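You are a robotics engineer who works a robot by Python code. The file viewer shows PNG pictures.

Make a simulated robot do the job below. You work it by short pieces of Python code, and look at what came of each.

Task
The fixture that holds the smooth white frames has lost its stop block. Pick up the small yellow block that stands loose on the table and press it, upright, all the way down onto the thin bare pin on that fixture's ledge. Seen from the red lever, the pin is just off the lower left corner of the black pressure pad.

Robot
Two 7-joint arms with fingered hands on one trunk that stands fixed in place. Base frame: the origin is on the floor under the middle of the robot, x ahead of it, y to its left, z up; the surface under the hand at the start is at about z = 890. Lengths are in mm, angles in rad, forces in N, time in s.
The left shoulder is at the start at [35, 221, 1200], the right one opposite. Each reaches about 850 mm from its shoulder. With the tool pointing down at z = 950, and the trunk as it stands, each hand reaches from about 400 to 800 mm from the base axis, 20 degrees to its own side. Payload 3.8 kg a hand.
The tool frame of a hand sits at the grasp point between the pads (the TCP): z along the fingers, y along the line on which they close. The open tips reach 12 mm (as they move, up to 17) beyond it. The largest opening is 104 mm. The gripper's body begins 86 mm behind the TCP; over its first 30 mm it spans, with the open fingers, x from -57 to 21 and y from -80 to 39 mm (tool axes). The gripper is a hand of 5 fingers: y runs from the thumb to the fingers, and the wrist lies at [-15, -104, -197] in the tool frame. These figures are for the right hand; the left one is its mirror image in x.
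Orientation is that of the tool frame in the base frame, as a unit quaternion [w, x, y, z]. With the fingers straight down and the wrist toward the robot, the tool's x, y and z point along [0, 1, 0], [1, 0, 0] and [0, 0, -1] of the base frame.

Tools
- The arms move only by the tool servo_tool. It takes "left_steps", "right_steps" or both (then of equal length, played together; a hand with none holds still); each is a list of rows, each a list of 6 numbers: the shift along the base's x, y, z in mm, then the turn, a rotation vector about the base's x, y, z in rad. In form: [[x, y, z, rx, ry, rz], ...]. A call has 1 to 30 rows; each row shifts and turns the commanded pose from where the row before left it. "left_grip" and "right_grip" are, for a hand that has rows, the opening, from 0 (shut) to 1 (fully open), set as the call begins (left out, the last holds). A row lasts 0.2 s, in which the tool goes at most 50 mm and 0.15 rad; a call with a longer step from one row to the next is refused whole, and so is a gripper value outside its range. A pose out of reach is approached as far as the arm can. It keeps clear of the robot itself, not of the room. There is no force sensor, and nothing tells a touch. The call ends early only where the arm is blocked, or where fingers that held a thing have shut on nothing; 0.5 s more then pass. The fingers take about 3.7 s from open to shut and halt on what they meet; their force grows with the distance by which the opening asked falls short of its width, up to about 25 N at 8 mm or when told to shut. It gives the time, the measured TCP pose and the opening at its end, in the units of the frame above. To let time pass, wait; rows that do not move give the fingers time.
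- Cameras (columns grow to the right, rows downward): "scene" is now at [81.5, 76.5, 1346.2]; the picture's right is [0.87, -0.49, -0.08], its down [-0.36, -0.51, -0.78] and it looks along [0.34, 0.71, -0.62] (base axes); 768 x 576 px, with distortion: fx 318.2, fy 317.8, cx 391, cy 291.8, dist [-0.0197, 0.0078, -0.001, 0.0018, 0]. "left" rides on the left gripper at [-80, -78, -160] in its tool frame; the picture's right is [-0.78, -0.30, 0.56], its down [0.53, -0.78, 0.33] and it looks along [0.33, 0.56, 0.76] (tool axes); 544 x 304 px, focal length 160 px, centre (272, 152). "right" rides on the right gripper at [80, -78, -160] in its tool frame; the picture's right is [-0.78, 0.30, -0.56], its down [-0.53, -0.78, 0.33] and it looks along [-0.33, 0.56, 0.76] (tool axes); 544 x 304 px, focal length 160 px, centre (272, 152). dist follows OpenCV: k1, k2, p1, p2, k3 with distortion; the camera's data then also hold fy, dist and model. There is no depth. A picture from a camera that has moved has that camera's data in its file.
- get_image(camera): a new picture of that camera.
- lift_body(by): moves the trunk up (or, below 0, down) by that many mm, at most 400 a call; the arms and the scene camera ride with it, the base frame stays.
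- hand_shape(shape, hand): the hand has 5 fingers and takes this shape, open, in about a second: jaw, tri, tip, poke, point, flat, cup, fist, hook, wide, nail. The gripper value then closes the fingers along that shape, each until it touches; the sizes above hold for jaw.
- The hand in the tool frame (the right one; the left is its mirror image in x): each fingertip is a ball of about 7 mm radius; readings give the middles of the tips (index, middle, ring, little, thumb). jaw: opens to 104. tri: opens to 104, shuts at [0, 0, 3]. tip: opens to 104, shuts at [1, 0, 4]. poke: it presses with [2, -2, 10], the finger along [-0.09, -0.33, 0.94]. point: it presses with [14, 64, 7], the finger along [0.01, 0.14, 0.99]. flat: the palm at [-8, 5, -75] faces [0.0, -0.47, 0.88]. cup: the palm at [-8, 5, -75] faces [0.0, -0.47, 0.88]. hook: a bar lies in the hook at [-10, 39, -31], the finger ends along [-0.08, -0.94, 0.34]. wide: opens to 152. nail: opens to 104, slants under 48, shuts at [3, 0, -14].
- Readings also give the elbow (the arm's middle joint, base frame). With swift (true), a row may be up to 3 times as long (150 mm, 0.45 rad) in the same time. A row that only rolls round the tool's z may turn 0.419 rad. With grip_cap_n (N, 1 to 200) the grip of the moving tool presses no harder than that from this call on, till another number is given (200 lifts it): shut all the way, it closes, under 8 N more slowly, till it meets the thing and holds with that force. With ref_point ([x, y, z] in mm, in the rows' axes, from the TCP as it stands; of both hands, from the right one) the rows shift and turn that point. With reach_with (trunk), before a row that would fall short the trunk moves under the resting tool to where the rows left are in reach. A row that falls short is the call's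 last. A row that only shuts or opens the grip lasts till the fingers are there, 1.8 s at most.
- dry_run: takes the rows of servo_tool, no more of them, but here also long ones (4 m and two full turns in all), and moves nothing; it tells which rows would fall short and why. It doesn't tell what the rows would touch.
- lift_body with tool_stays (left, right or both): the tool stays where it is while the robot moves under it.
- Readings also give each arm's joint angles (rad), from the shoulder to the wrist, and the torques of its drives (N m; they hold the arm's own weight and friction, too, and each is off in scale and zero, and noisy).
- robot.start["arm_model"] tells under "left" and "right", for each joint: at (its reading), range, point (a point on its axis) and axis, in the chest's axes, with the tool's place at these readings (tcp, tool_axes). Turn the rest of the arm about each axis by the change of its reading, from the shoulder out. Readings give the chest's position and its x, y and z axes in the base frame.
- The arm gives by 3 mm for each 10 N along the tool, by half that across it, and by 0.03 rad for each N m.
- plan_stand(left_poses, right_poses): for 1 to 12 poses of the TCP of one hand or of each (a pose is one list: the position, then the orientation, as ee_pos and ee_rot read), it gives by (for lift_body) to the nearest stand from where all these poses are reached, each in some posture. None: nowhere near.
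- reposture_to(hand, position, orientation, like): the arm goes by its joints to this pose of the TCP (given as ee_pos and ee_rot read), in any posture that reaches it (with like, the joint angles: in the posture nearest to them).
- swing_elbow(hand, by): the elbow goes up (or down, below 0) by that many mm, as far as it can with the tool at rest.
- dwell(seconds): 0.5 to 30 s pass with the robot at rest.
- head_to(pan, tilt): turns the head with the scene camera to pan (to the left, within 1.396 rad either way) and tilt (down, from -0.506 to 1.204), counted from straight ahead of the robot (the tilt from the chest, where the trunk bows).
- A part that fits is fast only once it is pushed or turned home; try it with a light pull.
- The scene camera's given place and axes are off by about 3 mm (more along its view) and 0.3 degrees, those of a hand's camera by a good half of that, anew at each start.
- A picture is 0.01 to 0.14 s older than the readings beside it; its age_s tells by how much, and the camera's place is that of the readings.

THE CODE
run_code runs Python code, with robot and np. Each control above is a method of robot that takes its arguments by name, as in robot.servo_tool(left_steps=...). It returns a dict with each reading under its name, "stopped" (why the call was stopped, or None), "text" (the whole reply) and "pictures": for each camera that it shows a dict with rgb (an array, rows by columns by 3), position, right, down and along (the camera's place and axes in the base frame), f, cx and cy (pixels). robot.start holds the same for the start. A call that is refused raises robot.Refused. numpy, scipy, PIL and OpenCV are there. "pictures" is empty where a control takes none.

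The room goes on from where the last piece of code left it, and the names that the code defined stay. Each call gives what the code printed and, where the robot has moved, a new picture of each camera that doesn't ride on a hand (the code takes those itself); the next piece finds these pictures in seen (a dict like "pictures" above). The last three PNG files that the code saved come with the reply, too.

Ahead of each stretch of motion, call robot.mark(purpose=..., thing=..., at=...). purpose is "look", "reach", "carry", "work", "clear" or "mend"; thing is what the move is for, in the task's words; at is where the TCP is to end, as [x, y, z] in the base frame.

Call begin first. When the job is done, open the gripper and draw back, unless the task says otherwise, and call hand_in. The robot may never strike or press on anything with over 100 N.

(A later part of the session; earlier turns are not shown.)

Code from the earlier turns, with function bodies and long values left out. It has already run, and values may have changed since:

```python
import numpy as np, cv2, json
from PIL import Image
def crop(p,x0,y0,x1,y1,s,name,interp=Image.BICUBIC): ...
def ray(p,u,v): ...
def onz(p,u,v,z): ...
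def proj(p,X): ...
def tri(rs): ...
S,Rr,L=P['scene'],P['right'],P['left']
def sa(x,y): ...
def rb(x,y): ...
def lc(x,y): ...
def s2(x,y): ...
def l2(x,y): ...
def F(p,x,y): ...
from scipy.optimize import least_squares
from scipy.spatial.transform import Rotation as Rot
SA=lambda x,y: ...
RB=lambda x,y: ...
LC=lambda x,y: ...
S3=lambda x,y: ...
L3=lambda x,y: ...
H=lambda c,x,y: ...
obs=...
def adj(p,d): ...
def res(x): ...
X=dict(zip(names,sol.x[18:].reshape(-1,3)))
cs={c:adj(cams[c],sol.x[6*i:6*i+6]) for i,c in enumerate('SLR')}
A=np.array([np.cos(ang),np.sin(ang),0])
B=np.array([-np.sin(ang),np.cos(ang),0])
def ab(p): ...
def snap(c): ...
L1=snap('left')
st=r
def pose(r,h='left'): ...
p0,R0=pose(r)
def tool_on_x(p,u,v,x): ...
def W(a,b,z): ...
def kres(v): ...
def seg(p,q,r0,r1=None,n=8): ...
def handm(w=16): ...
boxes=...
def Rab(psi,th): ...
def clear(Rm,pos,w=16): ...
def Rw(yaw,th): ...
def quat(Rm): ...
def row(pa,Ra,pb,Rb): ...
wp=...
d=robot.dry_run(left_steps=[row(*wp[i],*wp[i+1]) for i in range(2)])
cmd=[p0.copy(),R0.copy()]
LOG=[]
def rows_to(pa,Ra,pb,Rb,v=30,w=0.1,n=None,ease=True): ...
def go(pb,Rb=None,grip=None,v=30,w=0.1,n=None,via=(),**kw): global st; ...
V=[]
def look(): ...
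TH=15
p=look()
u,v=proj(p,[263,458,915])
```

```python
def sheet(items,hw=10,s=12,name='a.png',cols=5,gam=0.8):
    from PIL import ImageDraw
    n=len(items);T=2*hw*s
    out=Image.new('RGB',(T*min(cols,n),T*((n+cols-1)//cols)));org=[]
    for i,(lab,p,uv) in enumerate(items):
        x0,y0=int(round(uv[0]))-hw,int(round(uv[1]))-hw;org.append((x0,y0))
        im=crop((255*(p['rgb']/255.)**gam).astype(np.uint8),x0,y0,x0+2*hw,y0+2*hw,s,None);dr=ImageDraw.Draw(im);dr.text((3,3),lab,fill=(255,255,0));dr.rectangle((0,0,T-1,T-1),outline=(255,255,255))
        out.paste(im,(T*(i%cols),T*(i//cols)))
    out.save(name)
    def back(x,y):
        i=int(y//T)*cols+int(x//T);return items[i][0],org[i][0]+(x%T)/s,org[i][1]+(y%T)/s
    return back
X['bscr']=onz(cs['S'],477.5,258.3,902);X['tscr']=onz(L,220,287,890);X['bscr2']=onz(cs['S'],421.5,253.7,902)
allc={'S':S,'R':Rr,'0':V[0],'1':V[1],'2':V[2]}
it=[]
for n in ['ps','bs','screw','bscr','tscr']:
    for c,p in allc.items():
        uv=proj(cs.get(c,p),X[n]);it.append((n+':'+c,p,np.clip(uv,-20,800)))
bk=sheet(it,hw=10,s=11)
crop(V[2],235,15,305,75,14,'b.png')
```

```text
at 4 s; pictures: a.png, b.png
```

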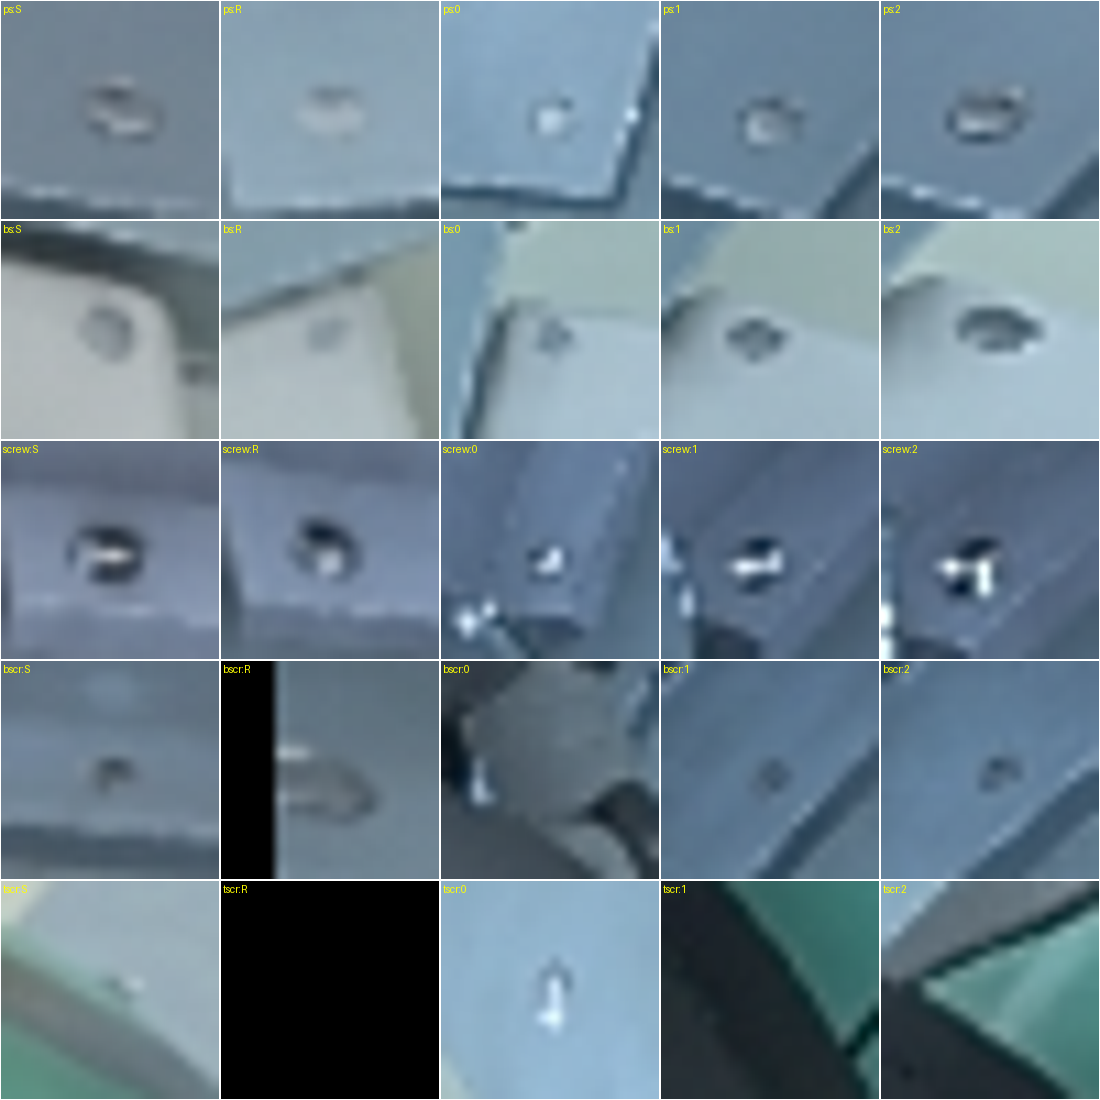

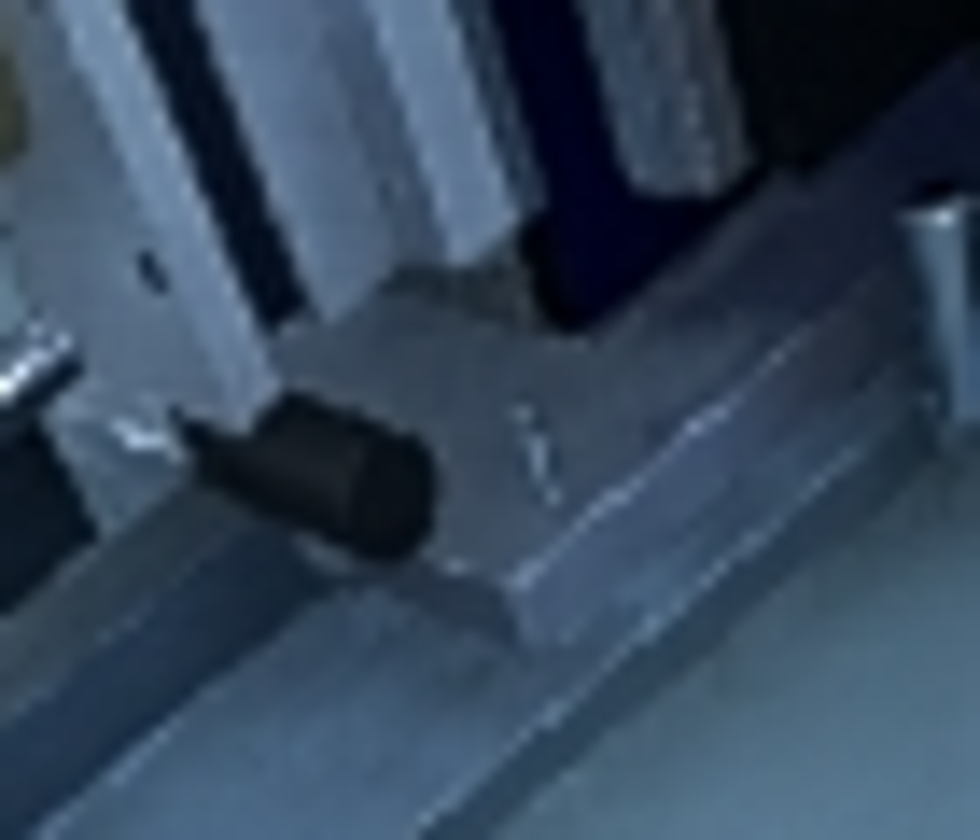

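```python
O={n:{('0' if c=='L' else c):(u,v) for c,u,v in o} for n,o in obs.items()}
def add(lab,u,v):
    n,c=lab.split(':');O.setdefault(n,{})[c]=(u,v)
for xy in [(121,113),(329,112),(552,118),(770,122),(986,117),(107,333),(326,334),(553,338),(755,338),(998,331),(108,554),(325,549),(546,558),(757,563),(971,568),(113,775),(770,776),(998,773)]: add(*bk(*xy))
c1=lambda x,y:(225+x/12,40+y/12);c2=lambda x,y:(235+x/14,15+y/14);s4=lambda x,y:(495+x/15,215+y/15)
add('hole:2',250+561/16,150+584/16)
add('ledge:1',*c1(463,585));add('ledge:2',*c2(503,595));add('ledgeb:1',*c1(487,628));add('ledgeb:2',*c2(525,655))
add('pinb:1',*c1(497,512));add('pinb:2',*c2(558,503));add('pint:1',*c1(460,450));add('pint:2',*c2(520,408))
add('knob:1',*c1(378,535));add('knob:2',*c2(394,502));add('knob:S',*s4(174,472))
add('pushb:1',*c1(402,365));add('pushb:2',*c2(452,268));add('pushb:S',*s4(445,352))
add('pushbR:1',*c1(445,327));add('pushbR:2',*c2(515,222));add('pushbR:S',*s4(555,357))
add('darkb:1',*c1(270,417));add('darkb:2',*c2(272,332));add('darkb:S',*s4(225,250))
add('blueb:1',*c1(497,368));add('blueb:2',*c2(578,333));add('padb:1',*c1(620,268));add('padb:2',*c2(757,165))
add('p3b:1',*c1(252,492));add('p3b:2',*c2(247,440));add('p3b:S',*s4(138,305))
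def camadj(c,x):
    p=allc[c]
    if c=='S': return adj(p,x[:6])
    if c=='R': return adj(p,x[6:12])
    M=np.c_[p['right'],p['down'],p['along']]
    return adj(p,np.r_[M@x[12:15],M@x[15:18]])
def BA(show=True):
    global C,XX,camx
    names=[n for n in O if len(O[n])>1]
    X0=np.array([tri([ray(allc[c],*uv) for c,uv in O[n].items()])[0] for n in names])
    def res(x):
        cc={c:camadj(c,x) for c in allc};r=[]
        for n,Xi in zip(names,x[18:].reshape(-1,3)):
            for c,uv in O[n].items(): r+=list((proj(cc[c],Xi)-uv)/0.3)
        for i,(a,b) in enumerate([(3,.005),(1.7,.004),(1.7,.004)]):
            r+=list(x[6*i:6*i+3]/a)+list(x[6*i+3:6*i+6]/b)
        return np.array(r)
    s=least_squares(res,np.r_[np.zeros(18),X0.ravel()],x_scale='jac',loss='soft_l1',f_scale=1.5)
    camx=s.x[:18];C={c:camadj(c,camx) for c in allc};XX=dict(zip(names,s.x[18:].reshape(-1,3)))
    sd=np.sqrt(np.diag(np.linalg.inv(s.jac.T@s.jac)))
    print(s.cost,len(s.fun));print(camx.reshape(3,6)*[1,1,1,57,57,57]);print(sd[12:18]*[1,1,1,57,57,57])
    if show:
        for i,n in enumerate(names): print(n,XX[n],ab(XX[n]),'sd',sd[18+3*i:21+3*i],{c:round(float(np.linalg.norm(proj(C[c],XX[n])-uv)),1) for c,uv in O[n].items()})
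BA()
zt=XX['hole'][2]
print([onz(C['2'],250+x/16,150+y/16,zt)[:2] for x,y in [(460,545),(605,478),(678,632),(525,703)]])
for z in(888,890,892,894):print(z,[onz(C['2'],250+x/16,150+y/16,z)[:2] for x,y in [(738,705),(603,770)]])
```

```text
76.66588809287254 194
[[ 0.5   4.39 -0.68 -0.02  0.53  0.29]
 [-1.67 -0.72 -3.32  0.06  0.09 -0.04]
 [ 0.43  1.23 -1.37 -0.14  0.1   0.03]]
[1.37 1.24 1.54 0.13 0.14 0.14]
pinb [629.7  511.59 917.87] [ -2.83   0.96 917.87] sd [2.74 2.18 1.89] {'S': 0.4, 'R': 0.2, '1': 0.4, '2': 0.5}
pint [633.45 513.52 933.19] [ -1.47   4.95 933.19] sd [2.72 2.16 1.82] {'S': 0.4, 'R': 0.1, '1': 0.3, '2': 0.2}
ledge [608.75 520.32 914.77] [-23.97  -7.31 914.77] sd [2.64 2.16 1.85] {'S': 0.1, 'R': 0.2, '1': 0.4, '2': 0.1}
ledgeb [607.24 519.7  903.25] [-24.62  -8.8  903.25] sd [2.66 2.15 1.9 ] {'S': 0.6, 'R': 0.1, '1': 0.4, '2': 0.1}
padb [657.49 459.64 944.6 ] [ 53.25 -17.1  944.6 ] sd [3.16 2.35 2.14] {'S': 0.6, 'R': 0.4, '0': 0.4, '1': 2.6, '2': 2.8}
bolt1 [649.23 437.59 935.91] [ 62.62 -38.7  935.91] sd [3.24 2.37 2.69] {'S': 0.1, 'R': 0.1, '0': 0.2}
platec [ 635.64  391.97 1044.89] [  84.53  -80.96 1044.89] sd [3.12 2.16 2.22] {'S': 0.4, 'R': 0.3, '0': 0.4}
screw [621.67 354.48 919.14] [ 100.52 -117.63  919.14] sd [2.53 1.51 1.74] {'S': 0.1, 'R': 0.1, '0': 0.1, '1': 0.5, '2': 0.3}
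blueb [684.82 511.59 918.44] [ 36.82  39.25 918.44] sd [2.97 2.25 1.91] {'S': 0.1, 'R': 0.1, '0': 0.3, '1': 0.3, '2': 0.1}
hole [259.6  456.1  925.35] [-230.51 -296.05  925.35] sd [1.5  1.73 2.49] {'S': 0.1, '0': 0.1, '2': 0.0}
pc [486.68 272.52 900.58] [  60.36 -270.36  900.58] sd [2.48 1.46 2.71] {'S': 0.4, '0': 0.8, 'R': 0.6}
ps [514.43 272.54 903.32] [  80.31 -251.07  903.32] sd [2.1  1.12 1.64] {'S': 0.3, '0': 0.1, 'R': 0.3, '1': 0.4, '2': 0.2}
pc2 [712.49  48.68 900.1 ] [ 378.29 -274.51  900.1 ] sd [6.5  2.86 5.92] {'0': 0.2, 'R': 0.3}
bs [343.14 162.86 887.48] [  33.28 -448.95  887.48] sd [1.58 0.8  1.63] {'S': 0.1, '0': 0.2, 'R': 0.2, '1': 1.2, '2': 0.3}
bs2 [272.81  91.84 886.51] [  32.03 -548.9   886.51] sd [1.51 0.82 2.18] {'S': 0.0, '0': 0.1, 'R': 0.1}
bluet [ 682.27  509.35 1127.99] [  36.54   35.88 1127.99] sd [6.6  4.6  3.21] {'S': 0.2, '0': 0.4}
padt [ 659.75  461.99 1073.98] [  53.24  -13.84 1073.98] sd [4.9  3.26 2.98] {'S': 0.1, '0': 0.2}
padt2 [ 678.18  493.72 1076.2 ] [  44.46   21.78 1076.2 ] sd [5.65 3.9  3.26] {'S': 0.2, '0': 0.3}
pusht [ 650.88  522.48 1116.03] [   4.84   23.51 1116.03] sd [6.02 4.56 3.19] {'S': 0.1, '0': 0.2}
darkt [ 704.42  622.68 1070.08] [ -26.25  132.78 1070.08] sd [8.7  7.43 4.63] {'S': 0.1, '0': 0.2}
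whitet [ 769.88  599.61 1146.42] [  36.86  161.66 1146.42] sd [11.76  8.61  4.35] {'S': 0.2, '0': 0.4}
bscr [555.37 573.14 903.82] [-99.05  -6.39 903.82] sd [3.34 2.73 2.57] {'S': 0.2, '1': 0.1, '2': 0.1}
knob [605.01 532.58 939.1 ] [-35.17  -1.09 939.1 ] sd [3.14 2.32 2.11] {'1': 0.0, '2': 0.2, 'S': 0.2}
pushb [647.19 520.94 952.19] [  3.25  19.84 952.19] sd [3.38 2.34 2.16] {'1': 0.5, '2': 0.4, 'S': 0.2}
pushbR [660.2  510.8  950.77] [ 19.66  21.58 950.77] sd [3.3  2.24 2.03] {'1': 1.0, '2': 0.2, 'S': 0.1}
darkb [631.14 551.98 960.41] [-29.86  31.02 960.41] sd [3.33 2.5  2.1 ] {'1': 0.1, '2': 0.4, 'S': 0.5}
p3b [626.98 564.09 946.69] [-41.26  36.83 946.69] sd [3.47 2.71 2.2 ] {'1': 0.2, '2': 0.7, 'S': 0.4}
[array([263.27, 466.05]), array([269.6 , 452.52]), array([255.33, 445.04]), array([248.77, 458.71])]
888 [array([257.93, 447.58]), array([251.03, 461.31])]
890 [array([257.45, 447.14]), array([250.61, 460.77])]
892 [array([256.97, 446.71]), array([250.18, 460.23])]
894 [array([256.49, 446.27]), array([249.76, 459.69])]
at 4 s; pictures: none, as the robot has not moved
```

```python
pp,Rm=pose(st)
for t in ([0.4,30.4,4.1],[0,-31.4,3.4]): print(proj(V[2],pp+Rm@t),proj(C['2'],pp+Rm@t))
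print('seen index',250+325/16,150+195/16)
go([262.3,459.2,923])
p=look();allc['3']=p
crop(p,250,150,310,220,14,'b.png')
```

```text
[270.51 162.72] [269.93 161.33]
[286.6  207.67] [285.85 205.69]
seen index 270.3125 162.1875
stopped None t 5.1 pos [259.5 456.2 920.7] err [-2.8 -3.  -2.3] roterr deg [-0.02 -0.17 -0.1 ] w 46.5
 tips [0.4, 31.2, 3.8] [0.1, -31.7, 3.2] q [-0.536, 0.243, 1.056, 2.382, 1.016, -1.433, 0.079] tau [-2.67, 6.4, 4.8, 5.04, 0.12, 0.77, 0.13] elbow [-115.1, 315.5, 965.0] chest [-4.7, -0.1, 1203.2]
at 5 s; pictures: scene, b.png
```

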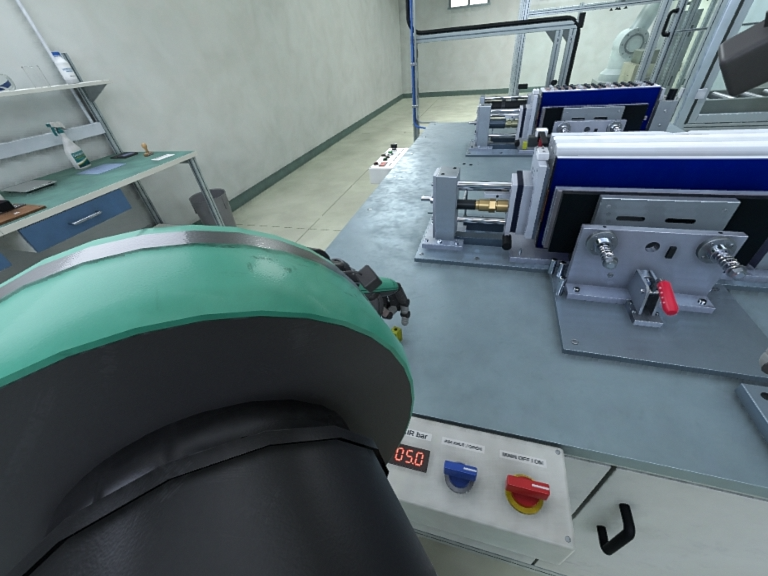

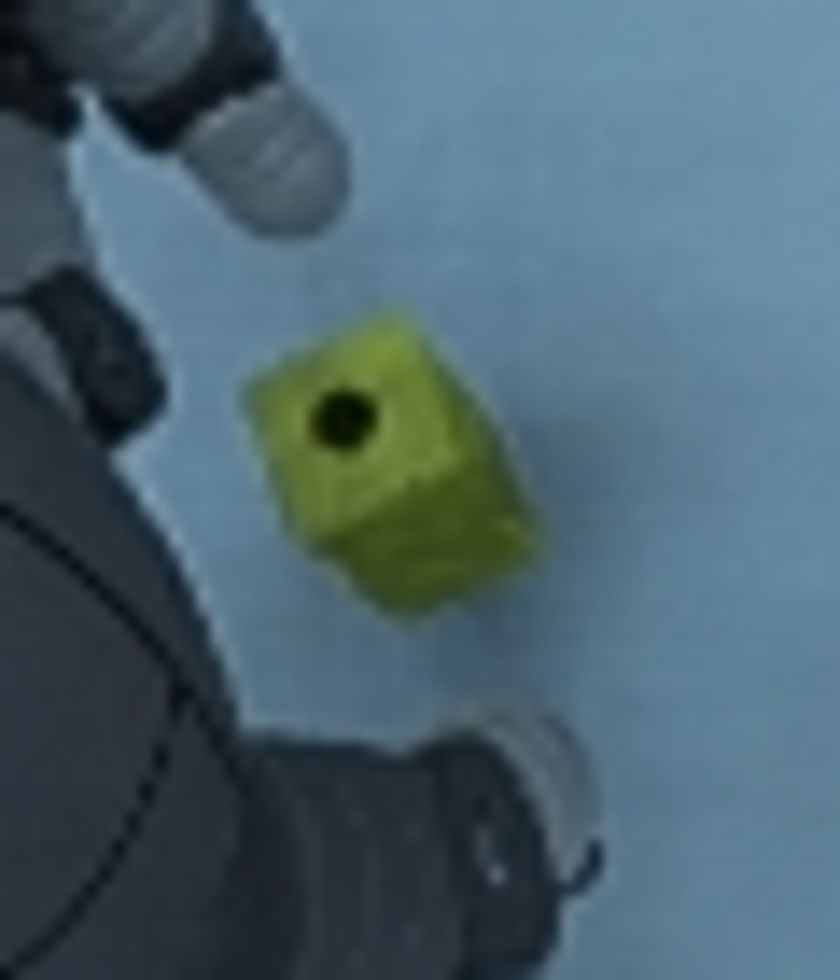

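```python
from scipy.ndimage import gaussian_filter
def projN(p,Xs):
    d=np.asarray(Xs,float)-p['position'];c=np.c_[d@p['right'],d@p['down'],d@p['along']]
    if 'dist' in p:
        K=np.array([[p['f'],0,p['cx']],[0,p['fy'],p['cy']],[0,0,1]])
        return cv2.projectPoints(c,np.zeros(3),np.zeros(3),K,p['dist'])[0][:,0]
    return np.c_[p['cx']+p['f']*c[:,0]/c[:,2],p['cy']+p['f']*c[:,1]/c[:,2]]
def cover(poly,box,ss=4):
    x0,y0,x1,y1=box
    gx,gy=np.meshgrid(x0+(np.arange((x1-x0)*ss)+.5)/ss,y0+(np.arange((y1-y0)*ss)+.5)/ss)
    q=np.roll(poly,-1,0);sg=np.sign(np.sum(poly[:,0]*q[:,1]-poly[:,1]*q[:,0]));m=np.ones_like(gx)
    for a,b in zip(poly,q):
        e=b-a;e=e/(np.linalg.norm(e)+1e-9);m=np.minimum(m,np.clip(.5+ss*sg*(e[0]*(gy-a[1])-e[1]*(gx-a[0])),0,1))
    return m.reshape(y1-y0,ss,x1-x0,ss).mean((1,3))
def blockpolys(p,top,Rb,wx,wy,h,rh):
    c=np.array([[1,1],[-1,1],[-1,-1],[1,-1]])*[wx/2,wy/2];T=np.c_[c,np.zeros(4)];Bm=np.c_[c,-h*np.ones(4)]
    t=np.linspace(0,2*np.pi,17)[:-1]
    fs=[T,np.c_[rh*np.cos(t),rh*np.sin(t),0*t]]
    o=Rb.T@(p['position']-top)
    for i in range(4):
        j=(i+1)%4;m=(T[i]+T[j])/2
        if (o-m)@m>0: fs.append(np.array([T[i],T[j],Bm[j],Bm[i]]))
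    return [projN(p,top+f@Rb.T) for f in fs]
def ycc(p,box): return cv2.cvtColor(p['rgb'][box[1]:box[3],box[0]:box[2]].copy(),cv2.COLOR_RGB2YCrCb).astype(float)
def blockres(p,box,mask,*a,ret=False):
    cv=[cover(q,box) for q in blockpolys(p,*a)];cv[0]=cv[0]-cv[1];bg=np.clip(1-sum(cv),0,1)
    im=ycc(p,box);gy,gx=np.mgrid[-1:1:im.shape[0]*1j,-1:1:im.shape[1]*1j]
    bs=cv+[bg*k for k in(1,gx,gy,gx*gy,gx*gx,gy*gy)];out=[];rec=im.copy()
    for ch,sg in enumerate((0.5,1.0,1.0)):
        M=np.stack([gaussian_filter(b,sg)[mask] for b in bs],1);y=im[...,ch][mask]
        co=np.linalg.solve(M.T@M+1e-3*np.eye(M.shape[1]),M.T@y);out.append(M@co-y);rec[...,ch][mask]=M@co
    return cv2.cvtColor(np.clip(rec,0,255).astype(np.uint8),cv2.COLOR_YCrCb2RGB) if ret else np.concatenate(out)
def roi(p,*a,m=2):
    ps=blockpolys(p,*a);al=np.vstack(ps);box=(*(np.floor(al.min(0)).astype(int)-5),*(np.ceil(al.max(0)).astype(int)+5))
    s=sum(cover(q,box) for q in ps)>0.2
    return box,cv2.dilate(s.astype(np.uint8),cv2.getStructuringElement(cv2.MORPH_ELLIPSE,(2*m+1,2*m+1)))>0
Rz=lambda d:Rot.from_euler('z',d,degrees=True).as_matrix()
add('hole:3',250+343/14,150+419/14);BA(False)
for lab,cc in(('nominal',allc),('adj',C)):
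    vs=[cc[k] for k in '023']
    t0=tri([ray(cc[k],*O['hole'][k]) for k in '023'])[0];print(t0)
    v=np.r_[t0,25,16,16,28,2.7];ar=lambda v:(v[:3],Rz(v[3]),*v[4:])
    for it in range(2):
        rs=[roi(p,*ar(v)) for p in vs]
        s=least_squares(lambda v:np.concatenate([blockres(p,*b,*ar(v)) for p,b in zip(vs,rs)]),v,diff_step=None,x_scale=1.0);v=s.x
    pp,Rm=pose(st)
    print(lab,v,np.std(s.fun),'in tool',Rm.T@(v[:3]-pp),'from pinch',Rw(24.5,0).T@(v[:3]-pp-Rm@[0.2,0,4]))
ims=[np.hstack([p['rgb'][b[0][1]:b[0][3],b[0][0]:b[0][2]],blockres(p,*b,*ar(v),ret=True)]) for p,b in zip(vs,rs)]
Image.fromarray(ims[2]).resize((ims[2].shape[1]*14,ims[2].shape[0]*14),Image.BICUBIC).save('a.png')
S3p=snap('scene');crop(S3p,375,290,425,350,16,'b.png')
```

```text
80.03219407362353 196
[[ 0.2   4.23 -1.06 -0.04  0.46  0.33]
 [-1.44 -0.69 -3.08  0.05  0.08 -0.01]
 [-0.4   0.76 -1.27 -0.19  0.16  0.03]]
[1.34 1.18 1.51 0.12 0.15 0.14]
[263.   458.5  919.49]
nominal [262.71 458.1  920.01  25.5   15.97  15.48  30.91   2.83] 5.703564988919227 in tool [0.57 3.71 0.57] from pinch [ 1.25  3.7  -3.23]
[259.94 456.81 923.59]
adj [259.67 456.42 923.96  25.29  15.7   15.17  30.58   2.79] 5.936318735486434 in tool [-0.72  0.25 -3.18] from pinch [ 0.98  0.23 -7.17]
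at 5 s; pictures: a.png, b.png
```

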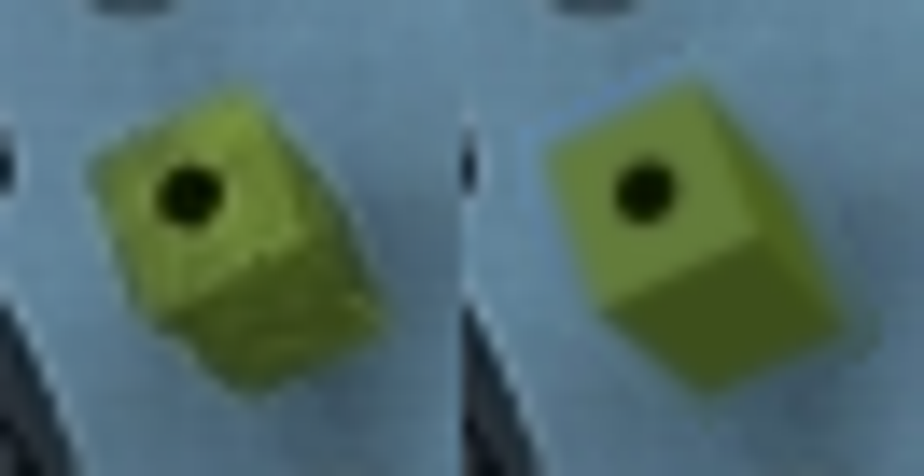

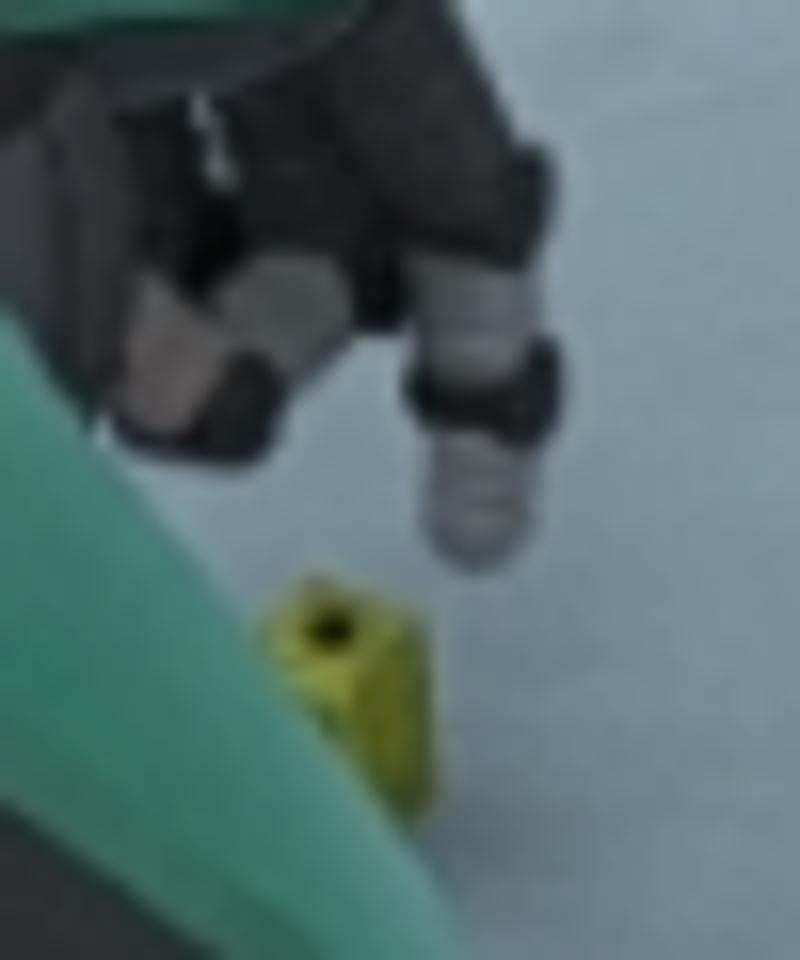

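```python
KN=[]
pp,Rm=pose(st)
KN.append(('3',pp+Rm@[0.4,30.3,4.1],(250+284/14,150+174/14),0.5))
KN.append(('S',pp+Rm@[0.4,30.3,4.1],(375+478/16,290+518/16),0.4))
KN.append(('S',p0+R0@[-0.5,57.8,2.9],(360+708/5,60+733/5),0.7))
KN.append(('S',p0+R0@[0.6,-59.2,2.1],(360+342/5,60+858/5),0.9))
def BA(show=True):
    global C,XX,camx
    names=[n for n in O if len(O[n])>1]
    X0=np.array([tri([ray(allc[c],*uv) for c,uv in O[n].items()])[0] for n in names])
    def res(x):
        cc={c:camadj(c,x) for c in allc};r=[]
        for n,Xi in zip(names,x[18:].reshape(-1,3)):
            for c,uv in O[n].items(): r+=list((proj(cc[c],Xi)-uv)/SG.get(n,0.4))
        for c,Xk,uv,sg in KN: r+=list((proj(cc[c],Xk)-uv)/sg)
        for i,(a,b) in enumerate([(2.5,.004),(1.4,.003),(1.4,.003)]):
            r+=list(x[6*i:6*i+3]/a)+list(x[6*i+3:6*i+6]/b)
        return np.array(r)
    s=least_squares(res,np.r_[np.zeros(18),X0.ravel()],x_scale='jac',loss='soft_l1',f_scale=1.5)
    camx=s.x[:18];C={c:camadj(c,camx) for c in allc};XX=dict(zip(names,s.x[18:].reshape(-1,3)))
    sd=np.sqrt(np.diag(np.linalg.inv(s.jac.T@s.jac)))
    print(s.cost,len(s.fun));print(camx.reshape(3,6)*[1,1,1,57,57,57]);print(sd[12:18]*[1,1,1,57,57,57])
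    print([proj(C[c],Xk)-uv for c,Xk,uv,sg in KN])
    for i,n in enumerate(names):
        if show is True or (show and n in show): print(n,XX[n],ab(XX[n]),'sd',sd[18+3*i:21+3*i],{c:round(float(np.linalg.norm(proj(C[c],XX[n])-uv)),1) for c,uv in O[n].items()})
SG={'hole':0.15,'ps':0.25,'bscr':0.25}
O['padb'].pop('1');O['padb'].pop('2')
BA(['hole','pinb','pint'])
print('from pinch',Rw(24.5,0).T@(XX['hole']-pp-Rm@[0.2,0,4]))
print(S3p['position'],S['position'],S3p['along'],S['along'])
```

```text
43.535376485729564 200
[[-0.34  2.85 -1.59  0.    0.26  0.35]
 [-0.12 -1.07 -1.81  0.01 -0.   -0.01]
 [-1.24 -0.05 -0.94 -0.08  0.15  0.04]]
[0.73 0.55 0.98 0.09 0.12 0.1 ]
[array([-0.07,  0.02]), array([0.05, 0.32]), array([ 0.35, -0.15]), array([ 0.17, -0.36])]
pinb [633.31 512.96 917.53] [ -1.19   4.46 917.53] sd [2.19 1.75 1.77] {'S': 0.4, 'R': 0.1, '1': 0.4, '2': 0.3}
pint [637.14 515.02 932.85] [  0.14   8.6  932.85] sd [2.23 1.76 1.73] {'S': 0.5, 'R': 0.2, '1': 0.3, '2': 0.3}
hole [261.82 458.37 921.52] [-230.49 -292.87  921.52] sd [0.74 1.03 1.53] {'S': 0.1, '0': 0.0, '2': 0.5, '3': 0.4}
from pinch [ 1.86  3.   -4.73]
[  81.4   76.4 1346.4] [  81.5   76.5 1346.2] [ 0.34  0.71 -0.62] [ 0.34  0.71 -0.62]
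at 5 s; pictures: none, as the robot has not moved
```

```python
add('midb:1',*c1(308,402));add('midb:2',*c2(322,326));add('midb:S',*s4(310,288))
BA(['hole'])
pin=(XX['pinb']+XX['pint'])/2
def ab(p): d=p-pin;return np.array([d@A,d@B,p[2]])
for n in ['knob','pushb','pushbR','pusht','darkb','midb','p3b','padb','padt','padt2','ledge','platec']: print(n,ab(XX[n]))
boxes.update({'push':([5,17,950],[26,160,1120]),'mid':([-28,28,955],[8,130,1075]),'p3':([-40,33,945],[-26,130,1075]),'knob':([-43,-4,929],[-23,50,949])})
for pit in (0,8):
  print('pitch',pit)
  for psi in range(10,81,10):
    rw=[]
    for th in (10,15,20,25,30,35):
        Rm=Rab(psi,th);Rm=Rot.from_rotvec(-Rab(psi,0)[:,0]*np.radians(pit)).as_matrix()@Rm
        c=clear(Rm,np.array([0,0,941]),17);c.pop('ledge');n=min(c,key=c.get);rw.append(f'{c[n]:6.1f} {n:7s}')
    print(f'{psi:5d}',*rw)
crop(V[1],190,0,310,100,9,'a.png');crop(V[3],205,0,325,70,9,'b.png')
```

```text
43.56099802233963 206
[[-0.33  2.85 -1.59  0.    0.26  0.35]
 [-0.12 -1.07 -1.81  0.01 -0.   -0.01]
 [-1.24 -0.05 -0.94 -0.08  0.15  0.04]]
[0.73 0.54 0.98 0.09 0.12 0.1 ]
[array([-0.07,  0.02]), array([0.05, 0.32]), array([ 0.35, -0.15]), array([ 0.17, -0.36])]
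hole [261.81 458.36 921.52] [-230.49 -292.88  921.52] sd [0.74 1.03 1.53] {'S': 0.1, '0': 0.0, '2': 0.5, '3': 0.4}
knob [-33.36  -4.1  939.01]
pushb [  5.18  16.83 952.27]
pushbR [ 21.66  18.62 950.8 ]
pusht [   5.71   15.34 1118.33]
darkb [-28.15  27.81 960.67]
midb [-13.86  35.83 951.37]
p3b [-39.59  33.19 947.04]
padb [ 55.28 -23.51 945.59]
padt [  54.55  -20.15 1075.7 ]
padt2 [  45.5    14.44 1078.4 ]
ledge [-21.89 -10.16 914.27]
platec [  86.86  -84.71 1045.23]
pitch 0
   10  -12.0 mid      -12.0 mid      -11.7 mid       -9.2 mid       -7.2 mid       -6.7 p3     
   20  -11.3 mid       -9.0 mid       -6.1 mid       -3.5 mid       -2.0 mid       -1.1 mid    
   30   -7.7 mid       -4.2 mid       -0.7 mid        0.8 mid        2.2 mid        3.0 knob   
   40   -3.4 mid        1.2 mid        3.3 mid        2.8 knob       2.0 knob       1.1 knob   
   50    1.6 mid        2.3 knob       1.8 knob       1.2 knob       0.6 knob      -0.2 knob   
   60   -0.0 frames     0.9 knob       0.5 knob       0.1 knob      -0.5 knob      -1.0 knob   
   70  -17.5 frames    -1.9 frames    -0.3 knob      -0.7 knob      -1.0 knob      -1.5 knob   
   80  -30.0 frames   -18.5 frames    -1.4 frames    -2.2 clamp     -4.5 clamp     -3.6 clamp  
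pitch 8
   10   -9.0 mid       -8.8 mid       -8.6 mid       -8.4 mid       -6.8 mid       -4.9 mid    
   20   -5.0 mid       -4.3 mid       -3.3 mid       -1.7 mid        0.1 mid        1.8 mid    
   30   -0.3 mid        1.3 mid        3.2 mid        4.8 mid        5.9 mid        5.2 knob   
   40    0.4 midpl      5.2 mid        5.5 knob       5.0 knob       4.4 knob       3.7 knob   
   50    0.3 midpl      4.2 knob       3.9 knob       3.5 knob       3.0 knob       2.4 knob   
   60   -0.9 clamp      2.2 clamp      2.6 knob       2.3 knob       1.9 knob       1.5 knob   
   70   -8.9 frames    -9.5 clamp     -9.0 clamp     -7.9 clamp     -2.4 clamp      1.0 knob   
   80  -30.0 frames   -14.0 clamp    -20.0 clamp    -22.3 clamp    -23.0 clamp    -16.4 clamp
at 5 s; pictures: a.png, b.png
```

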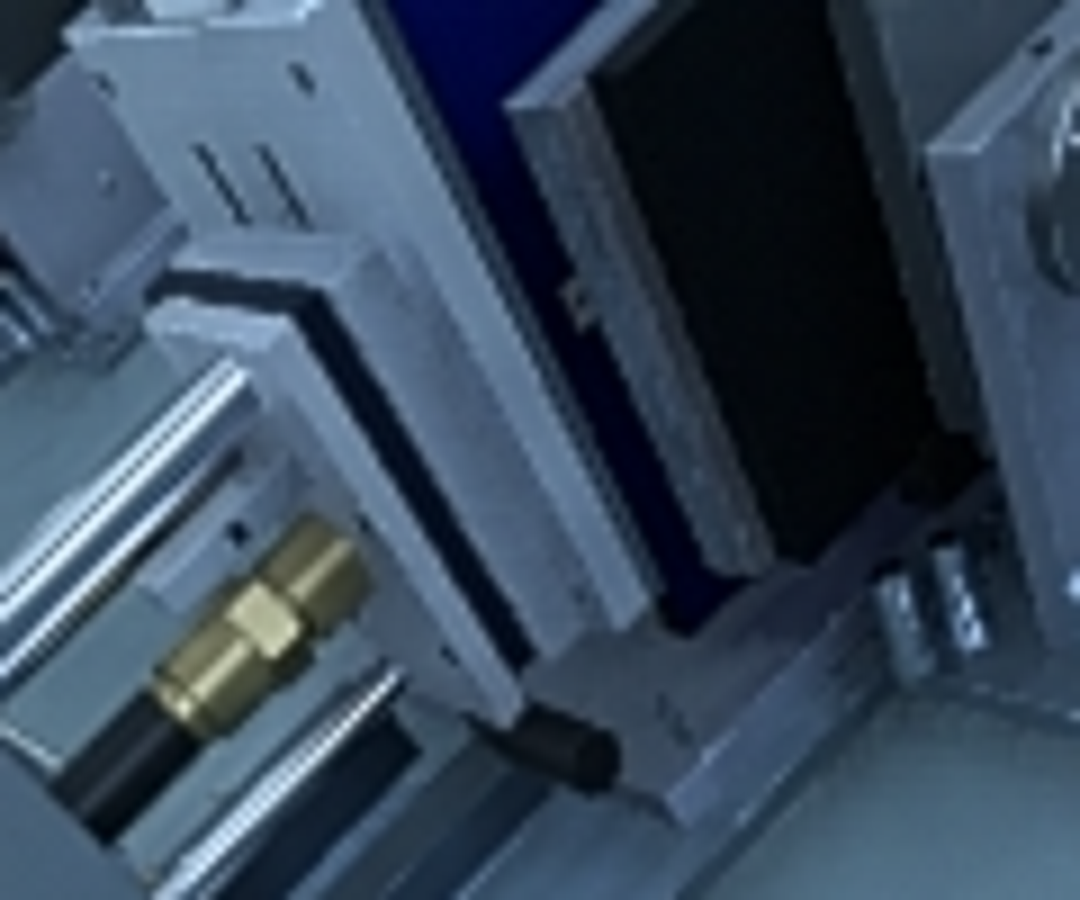

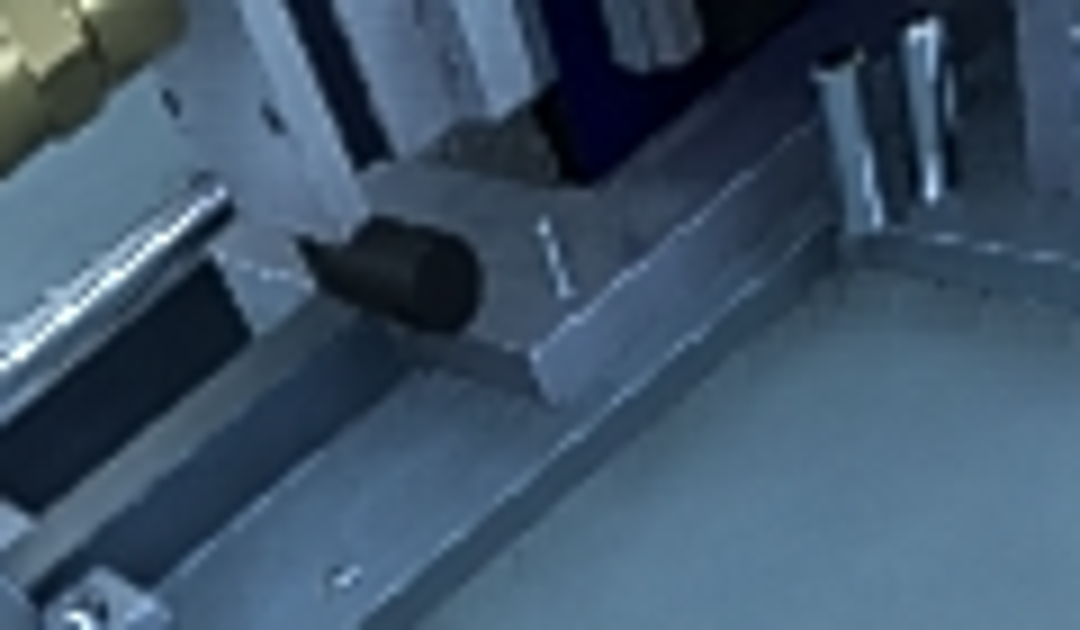

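```python
pp,Rm=pose(st)
def intool(Xw): return Rm.T@(Xw-pp)
s5=lambda x,y:ray(C['S'],375+x/16,290+y/16)
l5=lambda x,y:ray(C['3'],x/2.5,y/2.5)
def onx(r,x):
    o=intool(r[0]);d=Rm.T@r[1];return o+d*(x-o[0])/d[0]
for n,a_,b_,x in[('dip',(482,395),(660,387),-1),('pip',(480,205),(634,362),-3),('mdip',(215,415),(642,438),10),('mpip',(350,270),(618,392),10)]:
    t=tri([s5(*a_),l5(*b_)]);print(n,intool(t[0]),np.round(t[1],1),onx(s5(*a_),x))
print('thumb ip',onx(l5(712,528),-1),'mcp',onx(l5(650,540),-5))
def handm(w=16):
    e=(w-16)/2
    s=[]
    s+=seg((0,14.5+e,4),(-1,19+e*.85,-9),7,7)+seg((-1,19+e*.85,-9),(-3,24+e*.5,-30),9,10)+seg((-3,24+e*.5,-30),(-6,30,-76),10,12)
    s+=seg((0,-15-e,4),(-2,-27-e*.8,-14),7.5,10)+seg((-2,-27-e*.8,-14),(-5,-42-e*.3,-50),10,12)+seg((-5,-42-e*.3,-50),(-8,-25,-94),14,16)
    for x,dz,dy in((10,0,0),(27,-6,-3),(42,-15,-8)):
        s+=seg((x,31+dy,-76+dz/2),(x,34+dy,-30+dz),11,10)+seg((x,34+dy,-30+dz),(x,7+dy,-27+dz),10,9)+seg((x,7+dy,-27+dz),(x,-4+dy,-43+dz),9,8)
    for x in(-5,15,38): s+=seg((x,22,-82),(x*.6+6,-45,-125),17,24)
    s+=seg((15,-60,-138),(15,-104,-197),42,42)
    s+=seg((-85,-86,-172),(-90,-95,-183),30)
    return np.array(s)
boxes['mid']=([-40,31,950],[8,130,1075])
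for psi in range(20,61,5):
    rw=[]
    for th in (15,20,25,30,35):
        c=clear(Rab(psi,th),np.array([0,0,941]),17);c.pop('ledge');n=min(c,key=c.get);rw.append(f'{c[n]:6.1f} {n:7s}')
    print(f'{psi:5d}',*rw)
```

```text
dip [ -3.48  33.69 -13.33] [0.1 0.1] [ -1.    36.14 -11.12]
pip [ -7.32  37.79 -37.19] [1.5 1.5] [ -3.    43.7  -33.93]
mdip [  2.03   0.08 -34.7 ] [1.2 1.2] [ 10.     5.3  -28.58]
mpip [ 10.58  33.32 -29.56] [0.1 0.1] [ 10.    32.65 -30.03]
thumb ip [ -1.   -36.92  -5.59] mcp [ -5.   -44.88 -56.59]
   20   -4.6 mid       -3.8 mid       -2.9 mid       -2.2 mid       -1.5 mid    
   25   -2.0 mid       -0.9 mid        0.1 mid        1.0 mid        1.9 mid    
   30    0.5 mid        2.1 mid        3.3 mid        4.0 knob       3.0 knob   
   35    3.0 mid        4.9 knob       4.0 knob       3.1 knob       2.1 knob   
   40    4.8 knob       4.0 knob       3.2 knob       2.3 knob       1.3 knob   
   45    4.0 knob       3.2 knob       2.4 knob       1.6 knob       0.7 knob   
   50    3.2 knob       2.5 knob       1.8 knob       1.0 knob       0.2 knob   
   55    2.6 knob       2.0 knob       1.3 knob       0.5 knob      -0.3 knob   
   60    2.1 knob       1.5 knob       0.9 knob       0.2 knob      -0.6 knob
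at 5 s; pictures: none, as the robot has not moved
```

```python
TH=19
Rg=Rw(25.3,TH);pp,Rm=pose(st);err=pp-cmd[0]
tgt=np.array([262.1,458.2,915])-Rg@[0.3,0,4]
go(tgt-err*0.85,Rg,grip=0.27,n=2)
p=look();allc['4']=p;C['4']=camadj('4',camx)
pp,Rm=pose(st);print('pinch',pp+Rm@[0.3,0,4])
crop(p,250,150,310,220,14,'b.png')
S4p=snap('scene');crop(S4p,375,290,425,350,16,'a.png')
```

```text
stopped None t 5.9 pos [264.1 460.9 918.2] err [ 0.06 -0.77 -2.63] roterr deg [-0.1  -0.02 -0.04] w 33.5
 tips [0.3, 23.3, 4.2] [0.0, -23.6, 3.2] q [-0.511, 0.243, 1.07, 2.332, 1.068, -1.431, 0.075] tau [-2.39, 6.61, 4.79, 5.26, 0.15, 0.84, 0.14] elbow [-111.4, 317.1, 963.1] chest [-4.7, -0.0, 1203.2]
pinch [264.54 459.97 914.32]
at 6 s; pictures: scene, b.png, a.png
```

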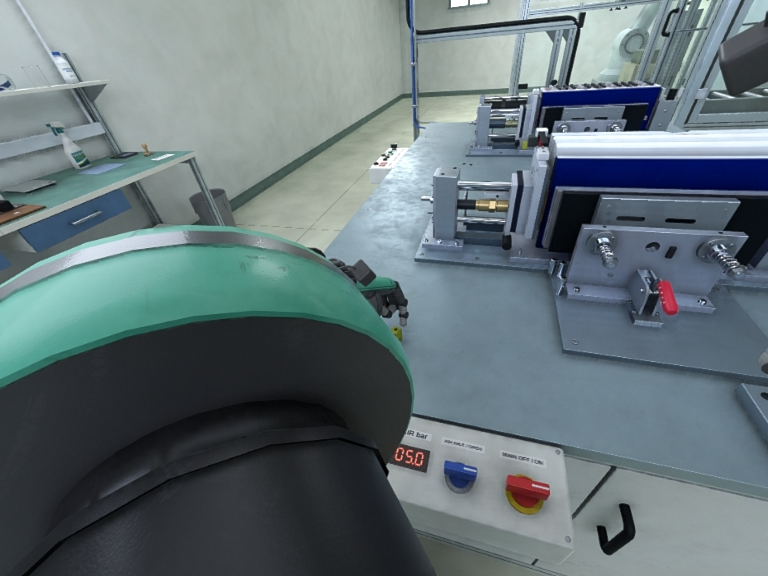

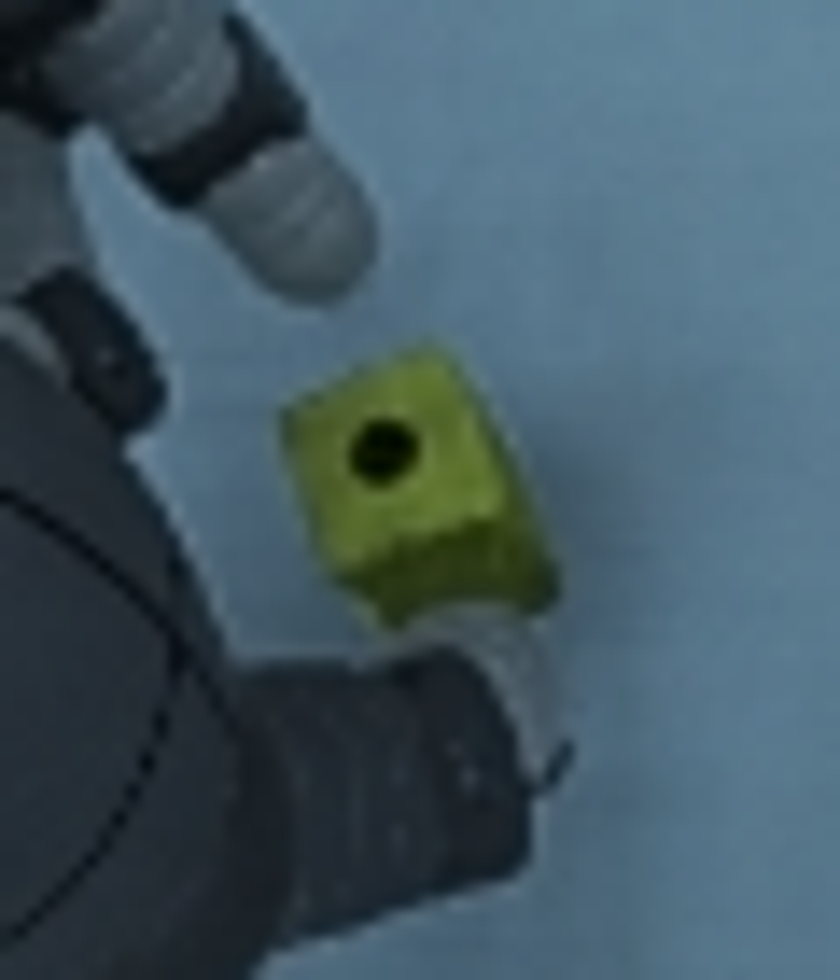

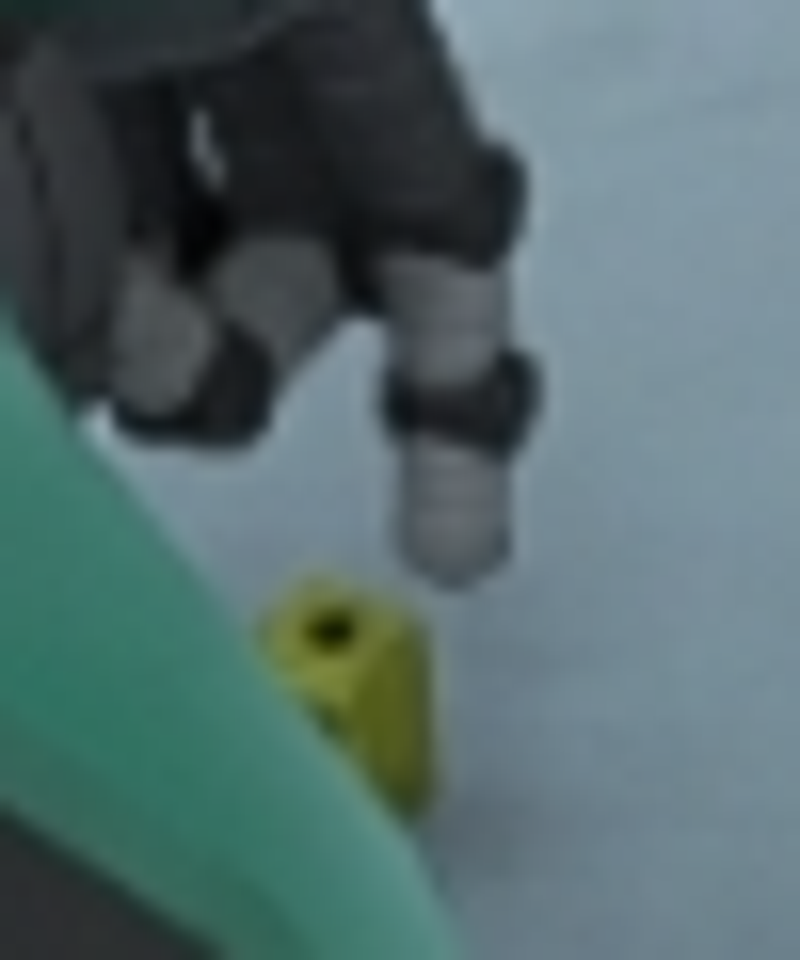

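```python
for p in V+[dict(snap('left'),st=st)]:
    pp,Rm=pose(p['st']);M=np.c_[p['right'],p['down'],p['along']]
    print(Rm.T@(p['position']-pp),np.degrees(Rot.from_matrix(Rm.T@M).as_rotvec()),p['age_s'],p['state'])
print(robot.get_image(camera='left')['text'])
```

```text
[ -79.85  -79.   -160.53] [ -38.4   -38.53 -143.61] 0.022 {'stopped': None, 'taken': ''}
[ -77.8   -76.95 -160.02] [ -38.59  -38.47 -143.55] 0.027 {'stopped': None, 'taken': ''}
[ -79.76  -77.42 -161.68] [ -38.55  -38.51 -143.67] 0.031 {'stopped': None, 'taken': ''}
[ -80.22  -77.5  -160.97] [ -38.44  -38.42 -143.66] 0.028 {'stopped': None, 'taken': ''}
[ -81.03  -78.22 -161.86] [ -38.61  -38.49 -143.71] 0.03 {'stopped': None, 'taken': ''}
[ -81.03  -78.22 -161.86] [ -38.61  -38.49 -143.71] 0.03 {'stopped': None, 'taken': ''}
taken
at 6 s; pictures: none, as the robot has not moved
```

```python
cin=np.mean([pose(p['st'])[1].T@(p['position']-pose(p['st'])[0]) for p in V],0)
Rin=Rot.from_matrix([pose(p['st'])[1].T@np.c_[p['right'],p['down'],p['along']] for p in V]).mean().as_matrix()
def campose(p):
    Rm=np.c_[p['right'],p['down'],p['along']]@Rin.T;Rm=Rot.from_matrix(Rm).as_matrix();return p['position']-Rm@cin,Rm
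cm=[(p0,R0),([280,438,1040],Rw(19,12)),([256,457,970],Rw(24.5,15)),([262.3,459.2,923],Rw(24.5,15)),tuple(cmd)]
for p,c in zip(V,cm):
    a_,b_=campose(p);print(a_-c[0],np.degrees(Rot.from_matrix(b_@c[1].T).as_rotvec()),'| reading',pose(p['st'])[0]-c[0])
print(cin)
add('hole:4',250+384/14,150+453/14)
for k in '0234': print(k,onz(allc[k],*O['hole'][k],920),onz(C[k],*O['hole'][k],921.5))
```

```text
[-1.06 -0.41 -0.57] [-0.07 -0.01 -0.07] | reading [0. 0. 0.]
[-1.49  0.56 -1.4 ] [-0.08 -0.16 -0.13] | reading [-1.8 -1.5 -0.1]
[-1.52 -1.13  0.47] [-0.16 -0.22 -0.06] | reading [-1.8 -1.5 -0.2]
[-2.39 -3.53 -2.31] [-0.08 -0.13 -0.12] | reading [-2.8 -3.  -2.3]
[-0.06 -1.61 -1.4 ] [-0.07  0.    0.06] | reading [ 0.06 -0.77 -2.63]
[ -79.73  -77.82 -161.01]
0 [262.86 458.42 920.  ] [261.76 458.42 921.5 ]
2 [263.36 458.77 920.  ] [262.39 458.88 921.5 ]
3 [262.43 457.74 920.  ] [261.52 457.93 921.5 ]
4 [263.11 457.73 920.  ] [262.15 458.   921.5 ]
at 6 s; pictures: none, as the robot has not moved
```

```python
go(cmd[0]-2.3*Rg[:,1],grip=0.215,n=2)
p=look();allc['5']=p;C['5']=camadj('5',camx)
pp,Rm=campose(p);print('pinch',pp+Rm@[0.3,0,4],pp-cmd[0])
crop(p,250,150,310,220,14,'b.png')
S5p=snap('scene');crop(S5p,375,290,425,350,16,'a.png')
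```

```text
stopped None t 6.8 pos [263.6 459.9 919.2] err [ 1.63 -0.79 -1.63] roterr deg [-0.1  -0.02 -0.04] w 21.4
 tips [-1.3, 14.6, 2.2] [-0.8, -13.6, 2.1] q [-0.515, 0.237, 1.072, 2.334, 1.07, -1.431, 0.073] tau [-1.91, 7.61, 4.57, 4.92, 0.28, 0.71, 0.09] elbow [-109.8, 315.7, 963.3] chest [-4.7, -0.0, 1203.2]
pinch [262.34 459.04 915.23] [-0.07 -0.72 -1.72]
at 7 s; pictures: scene, b.png, a.png
```

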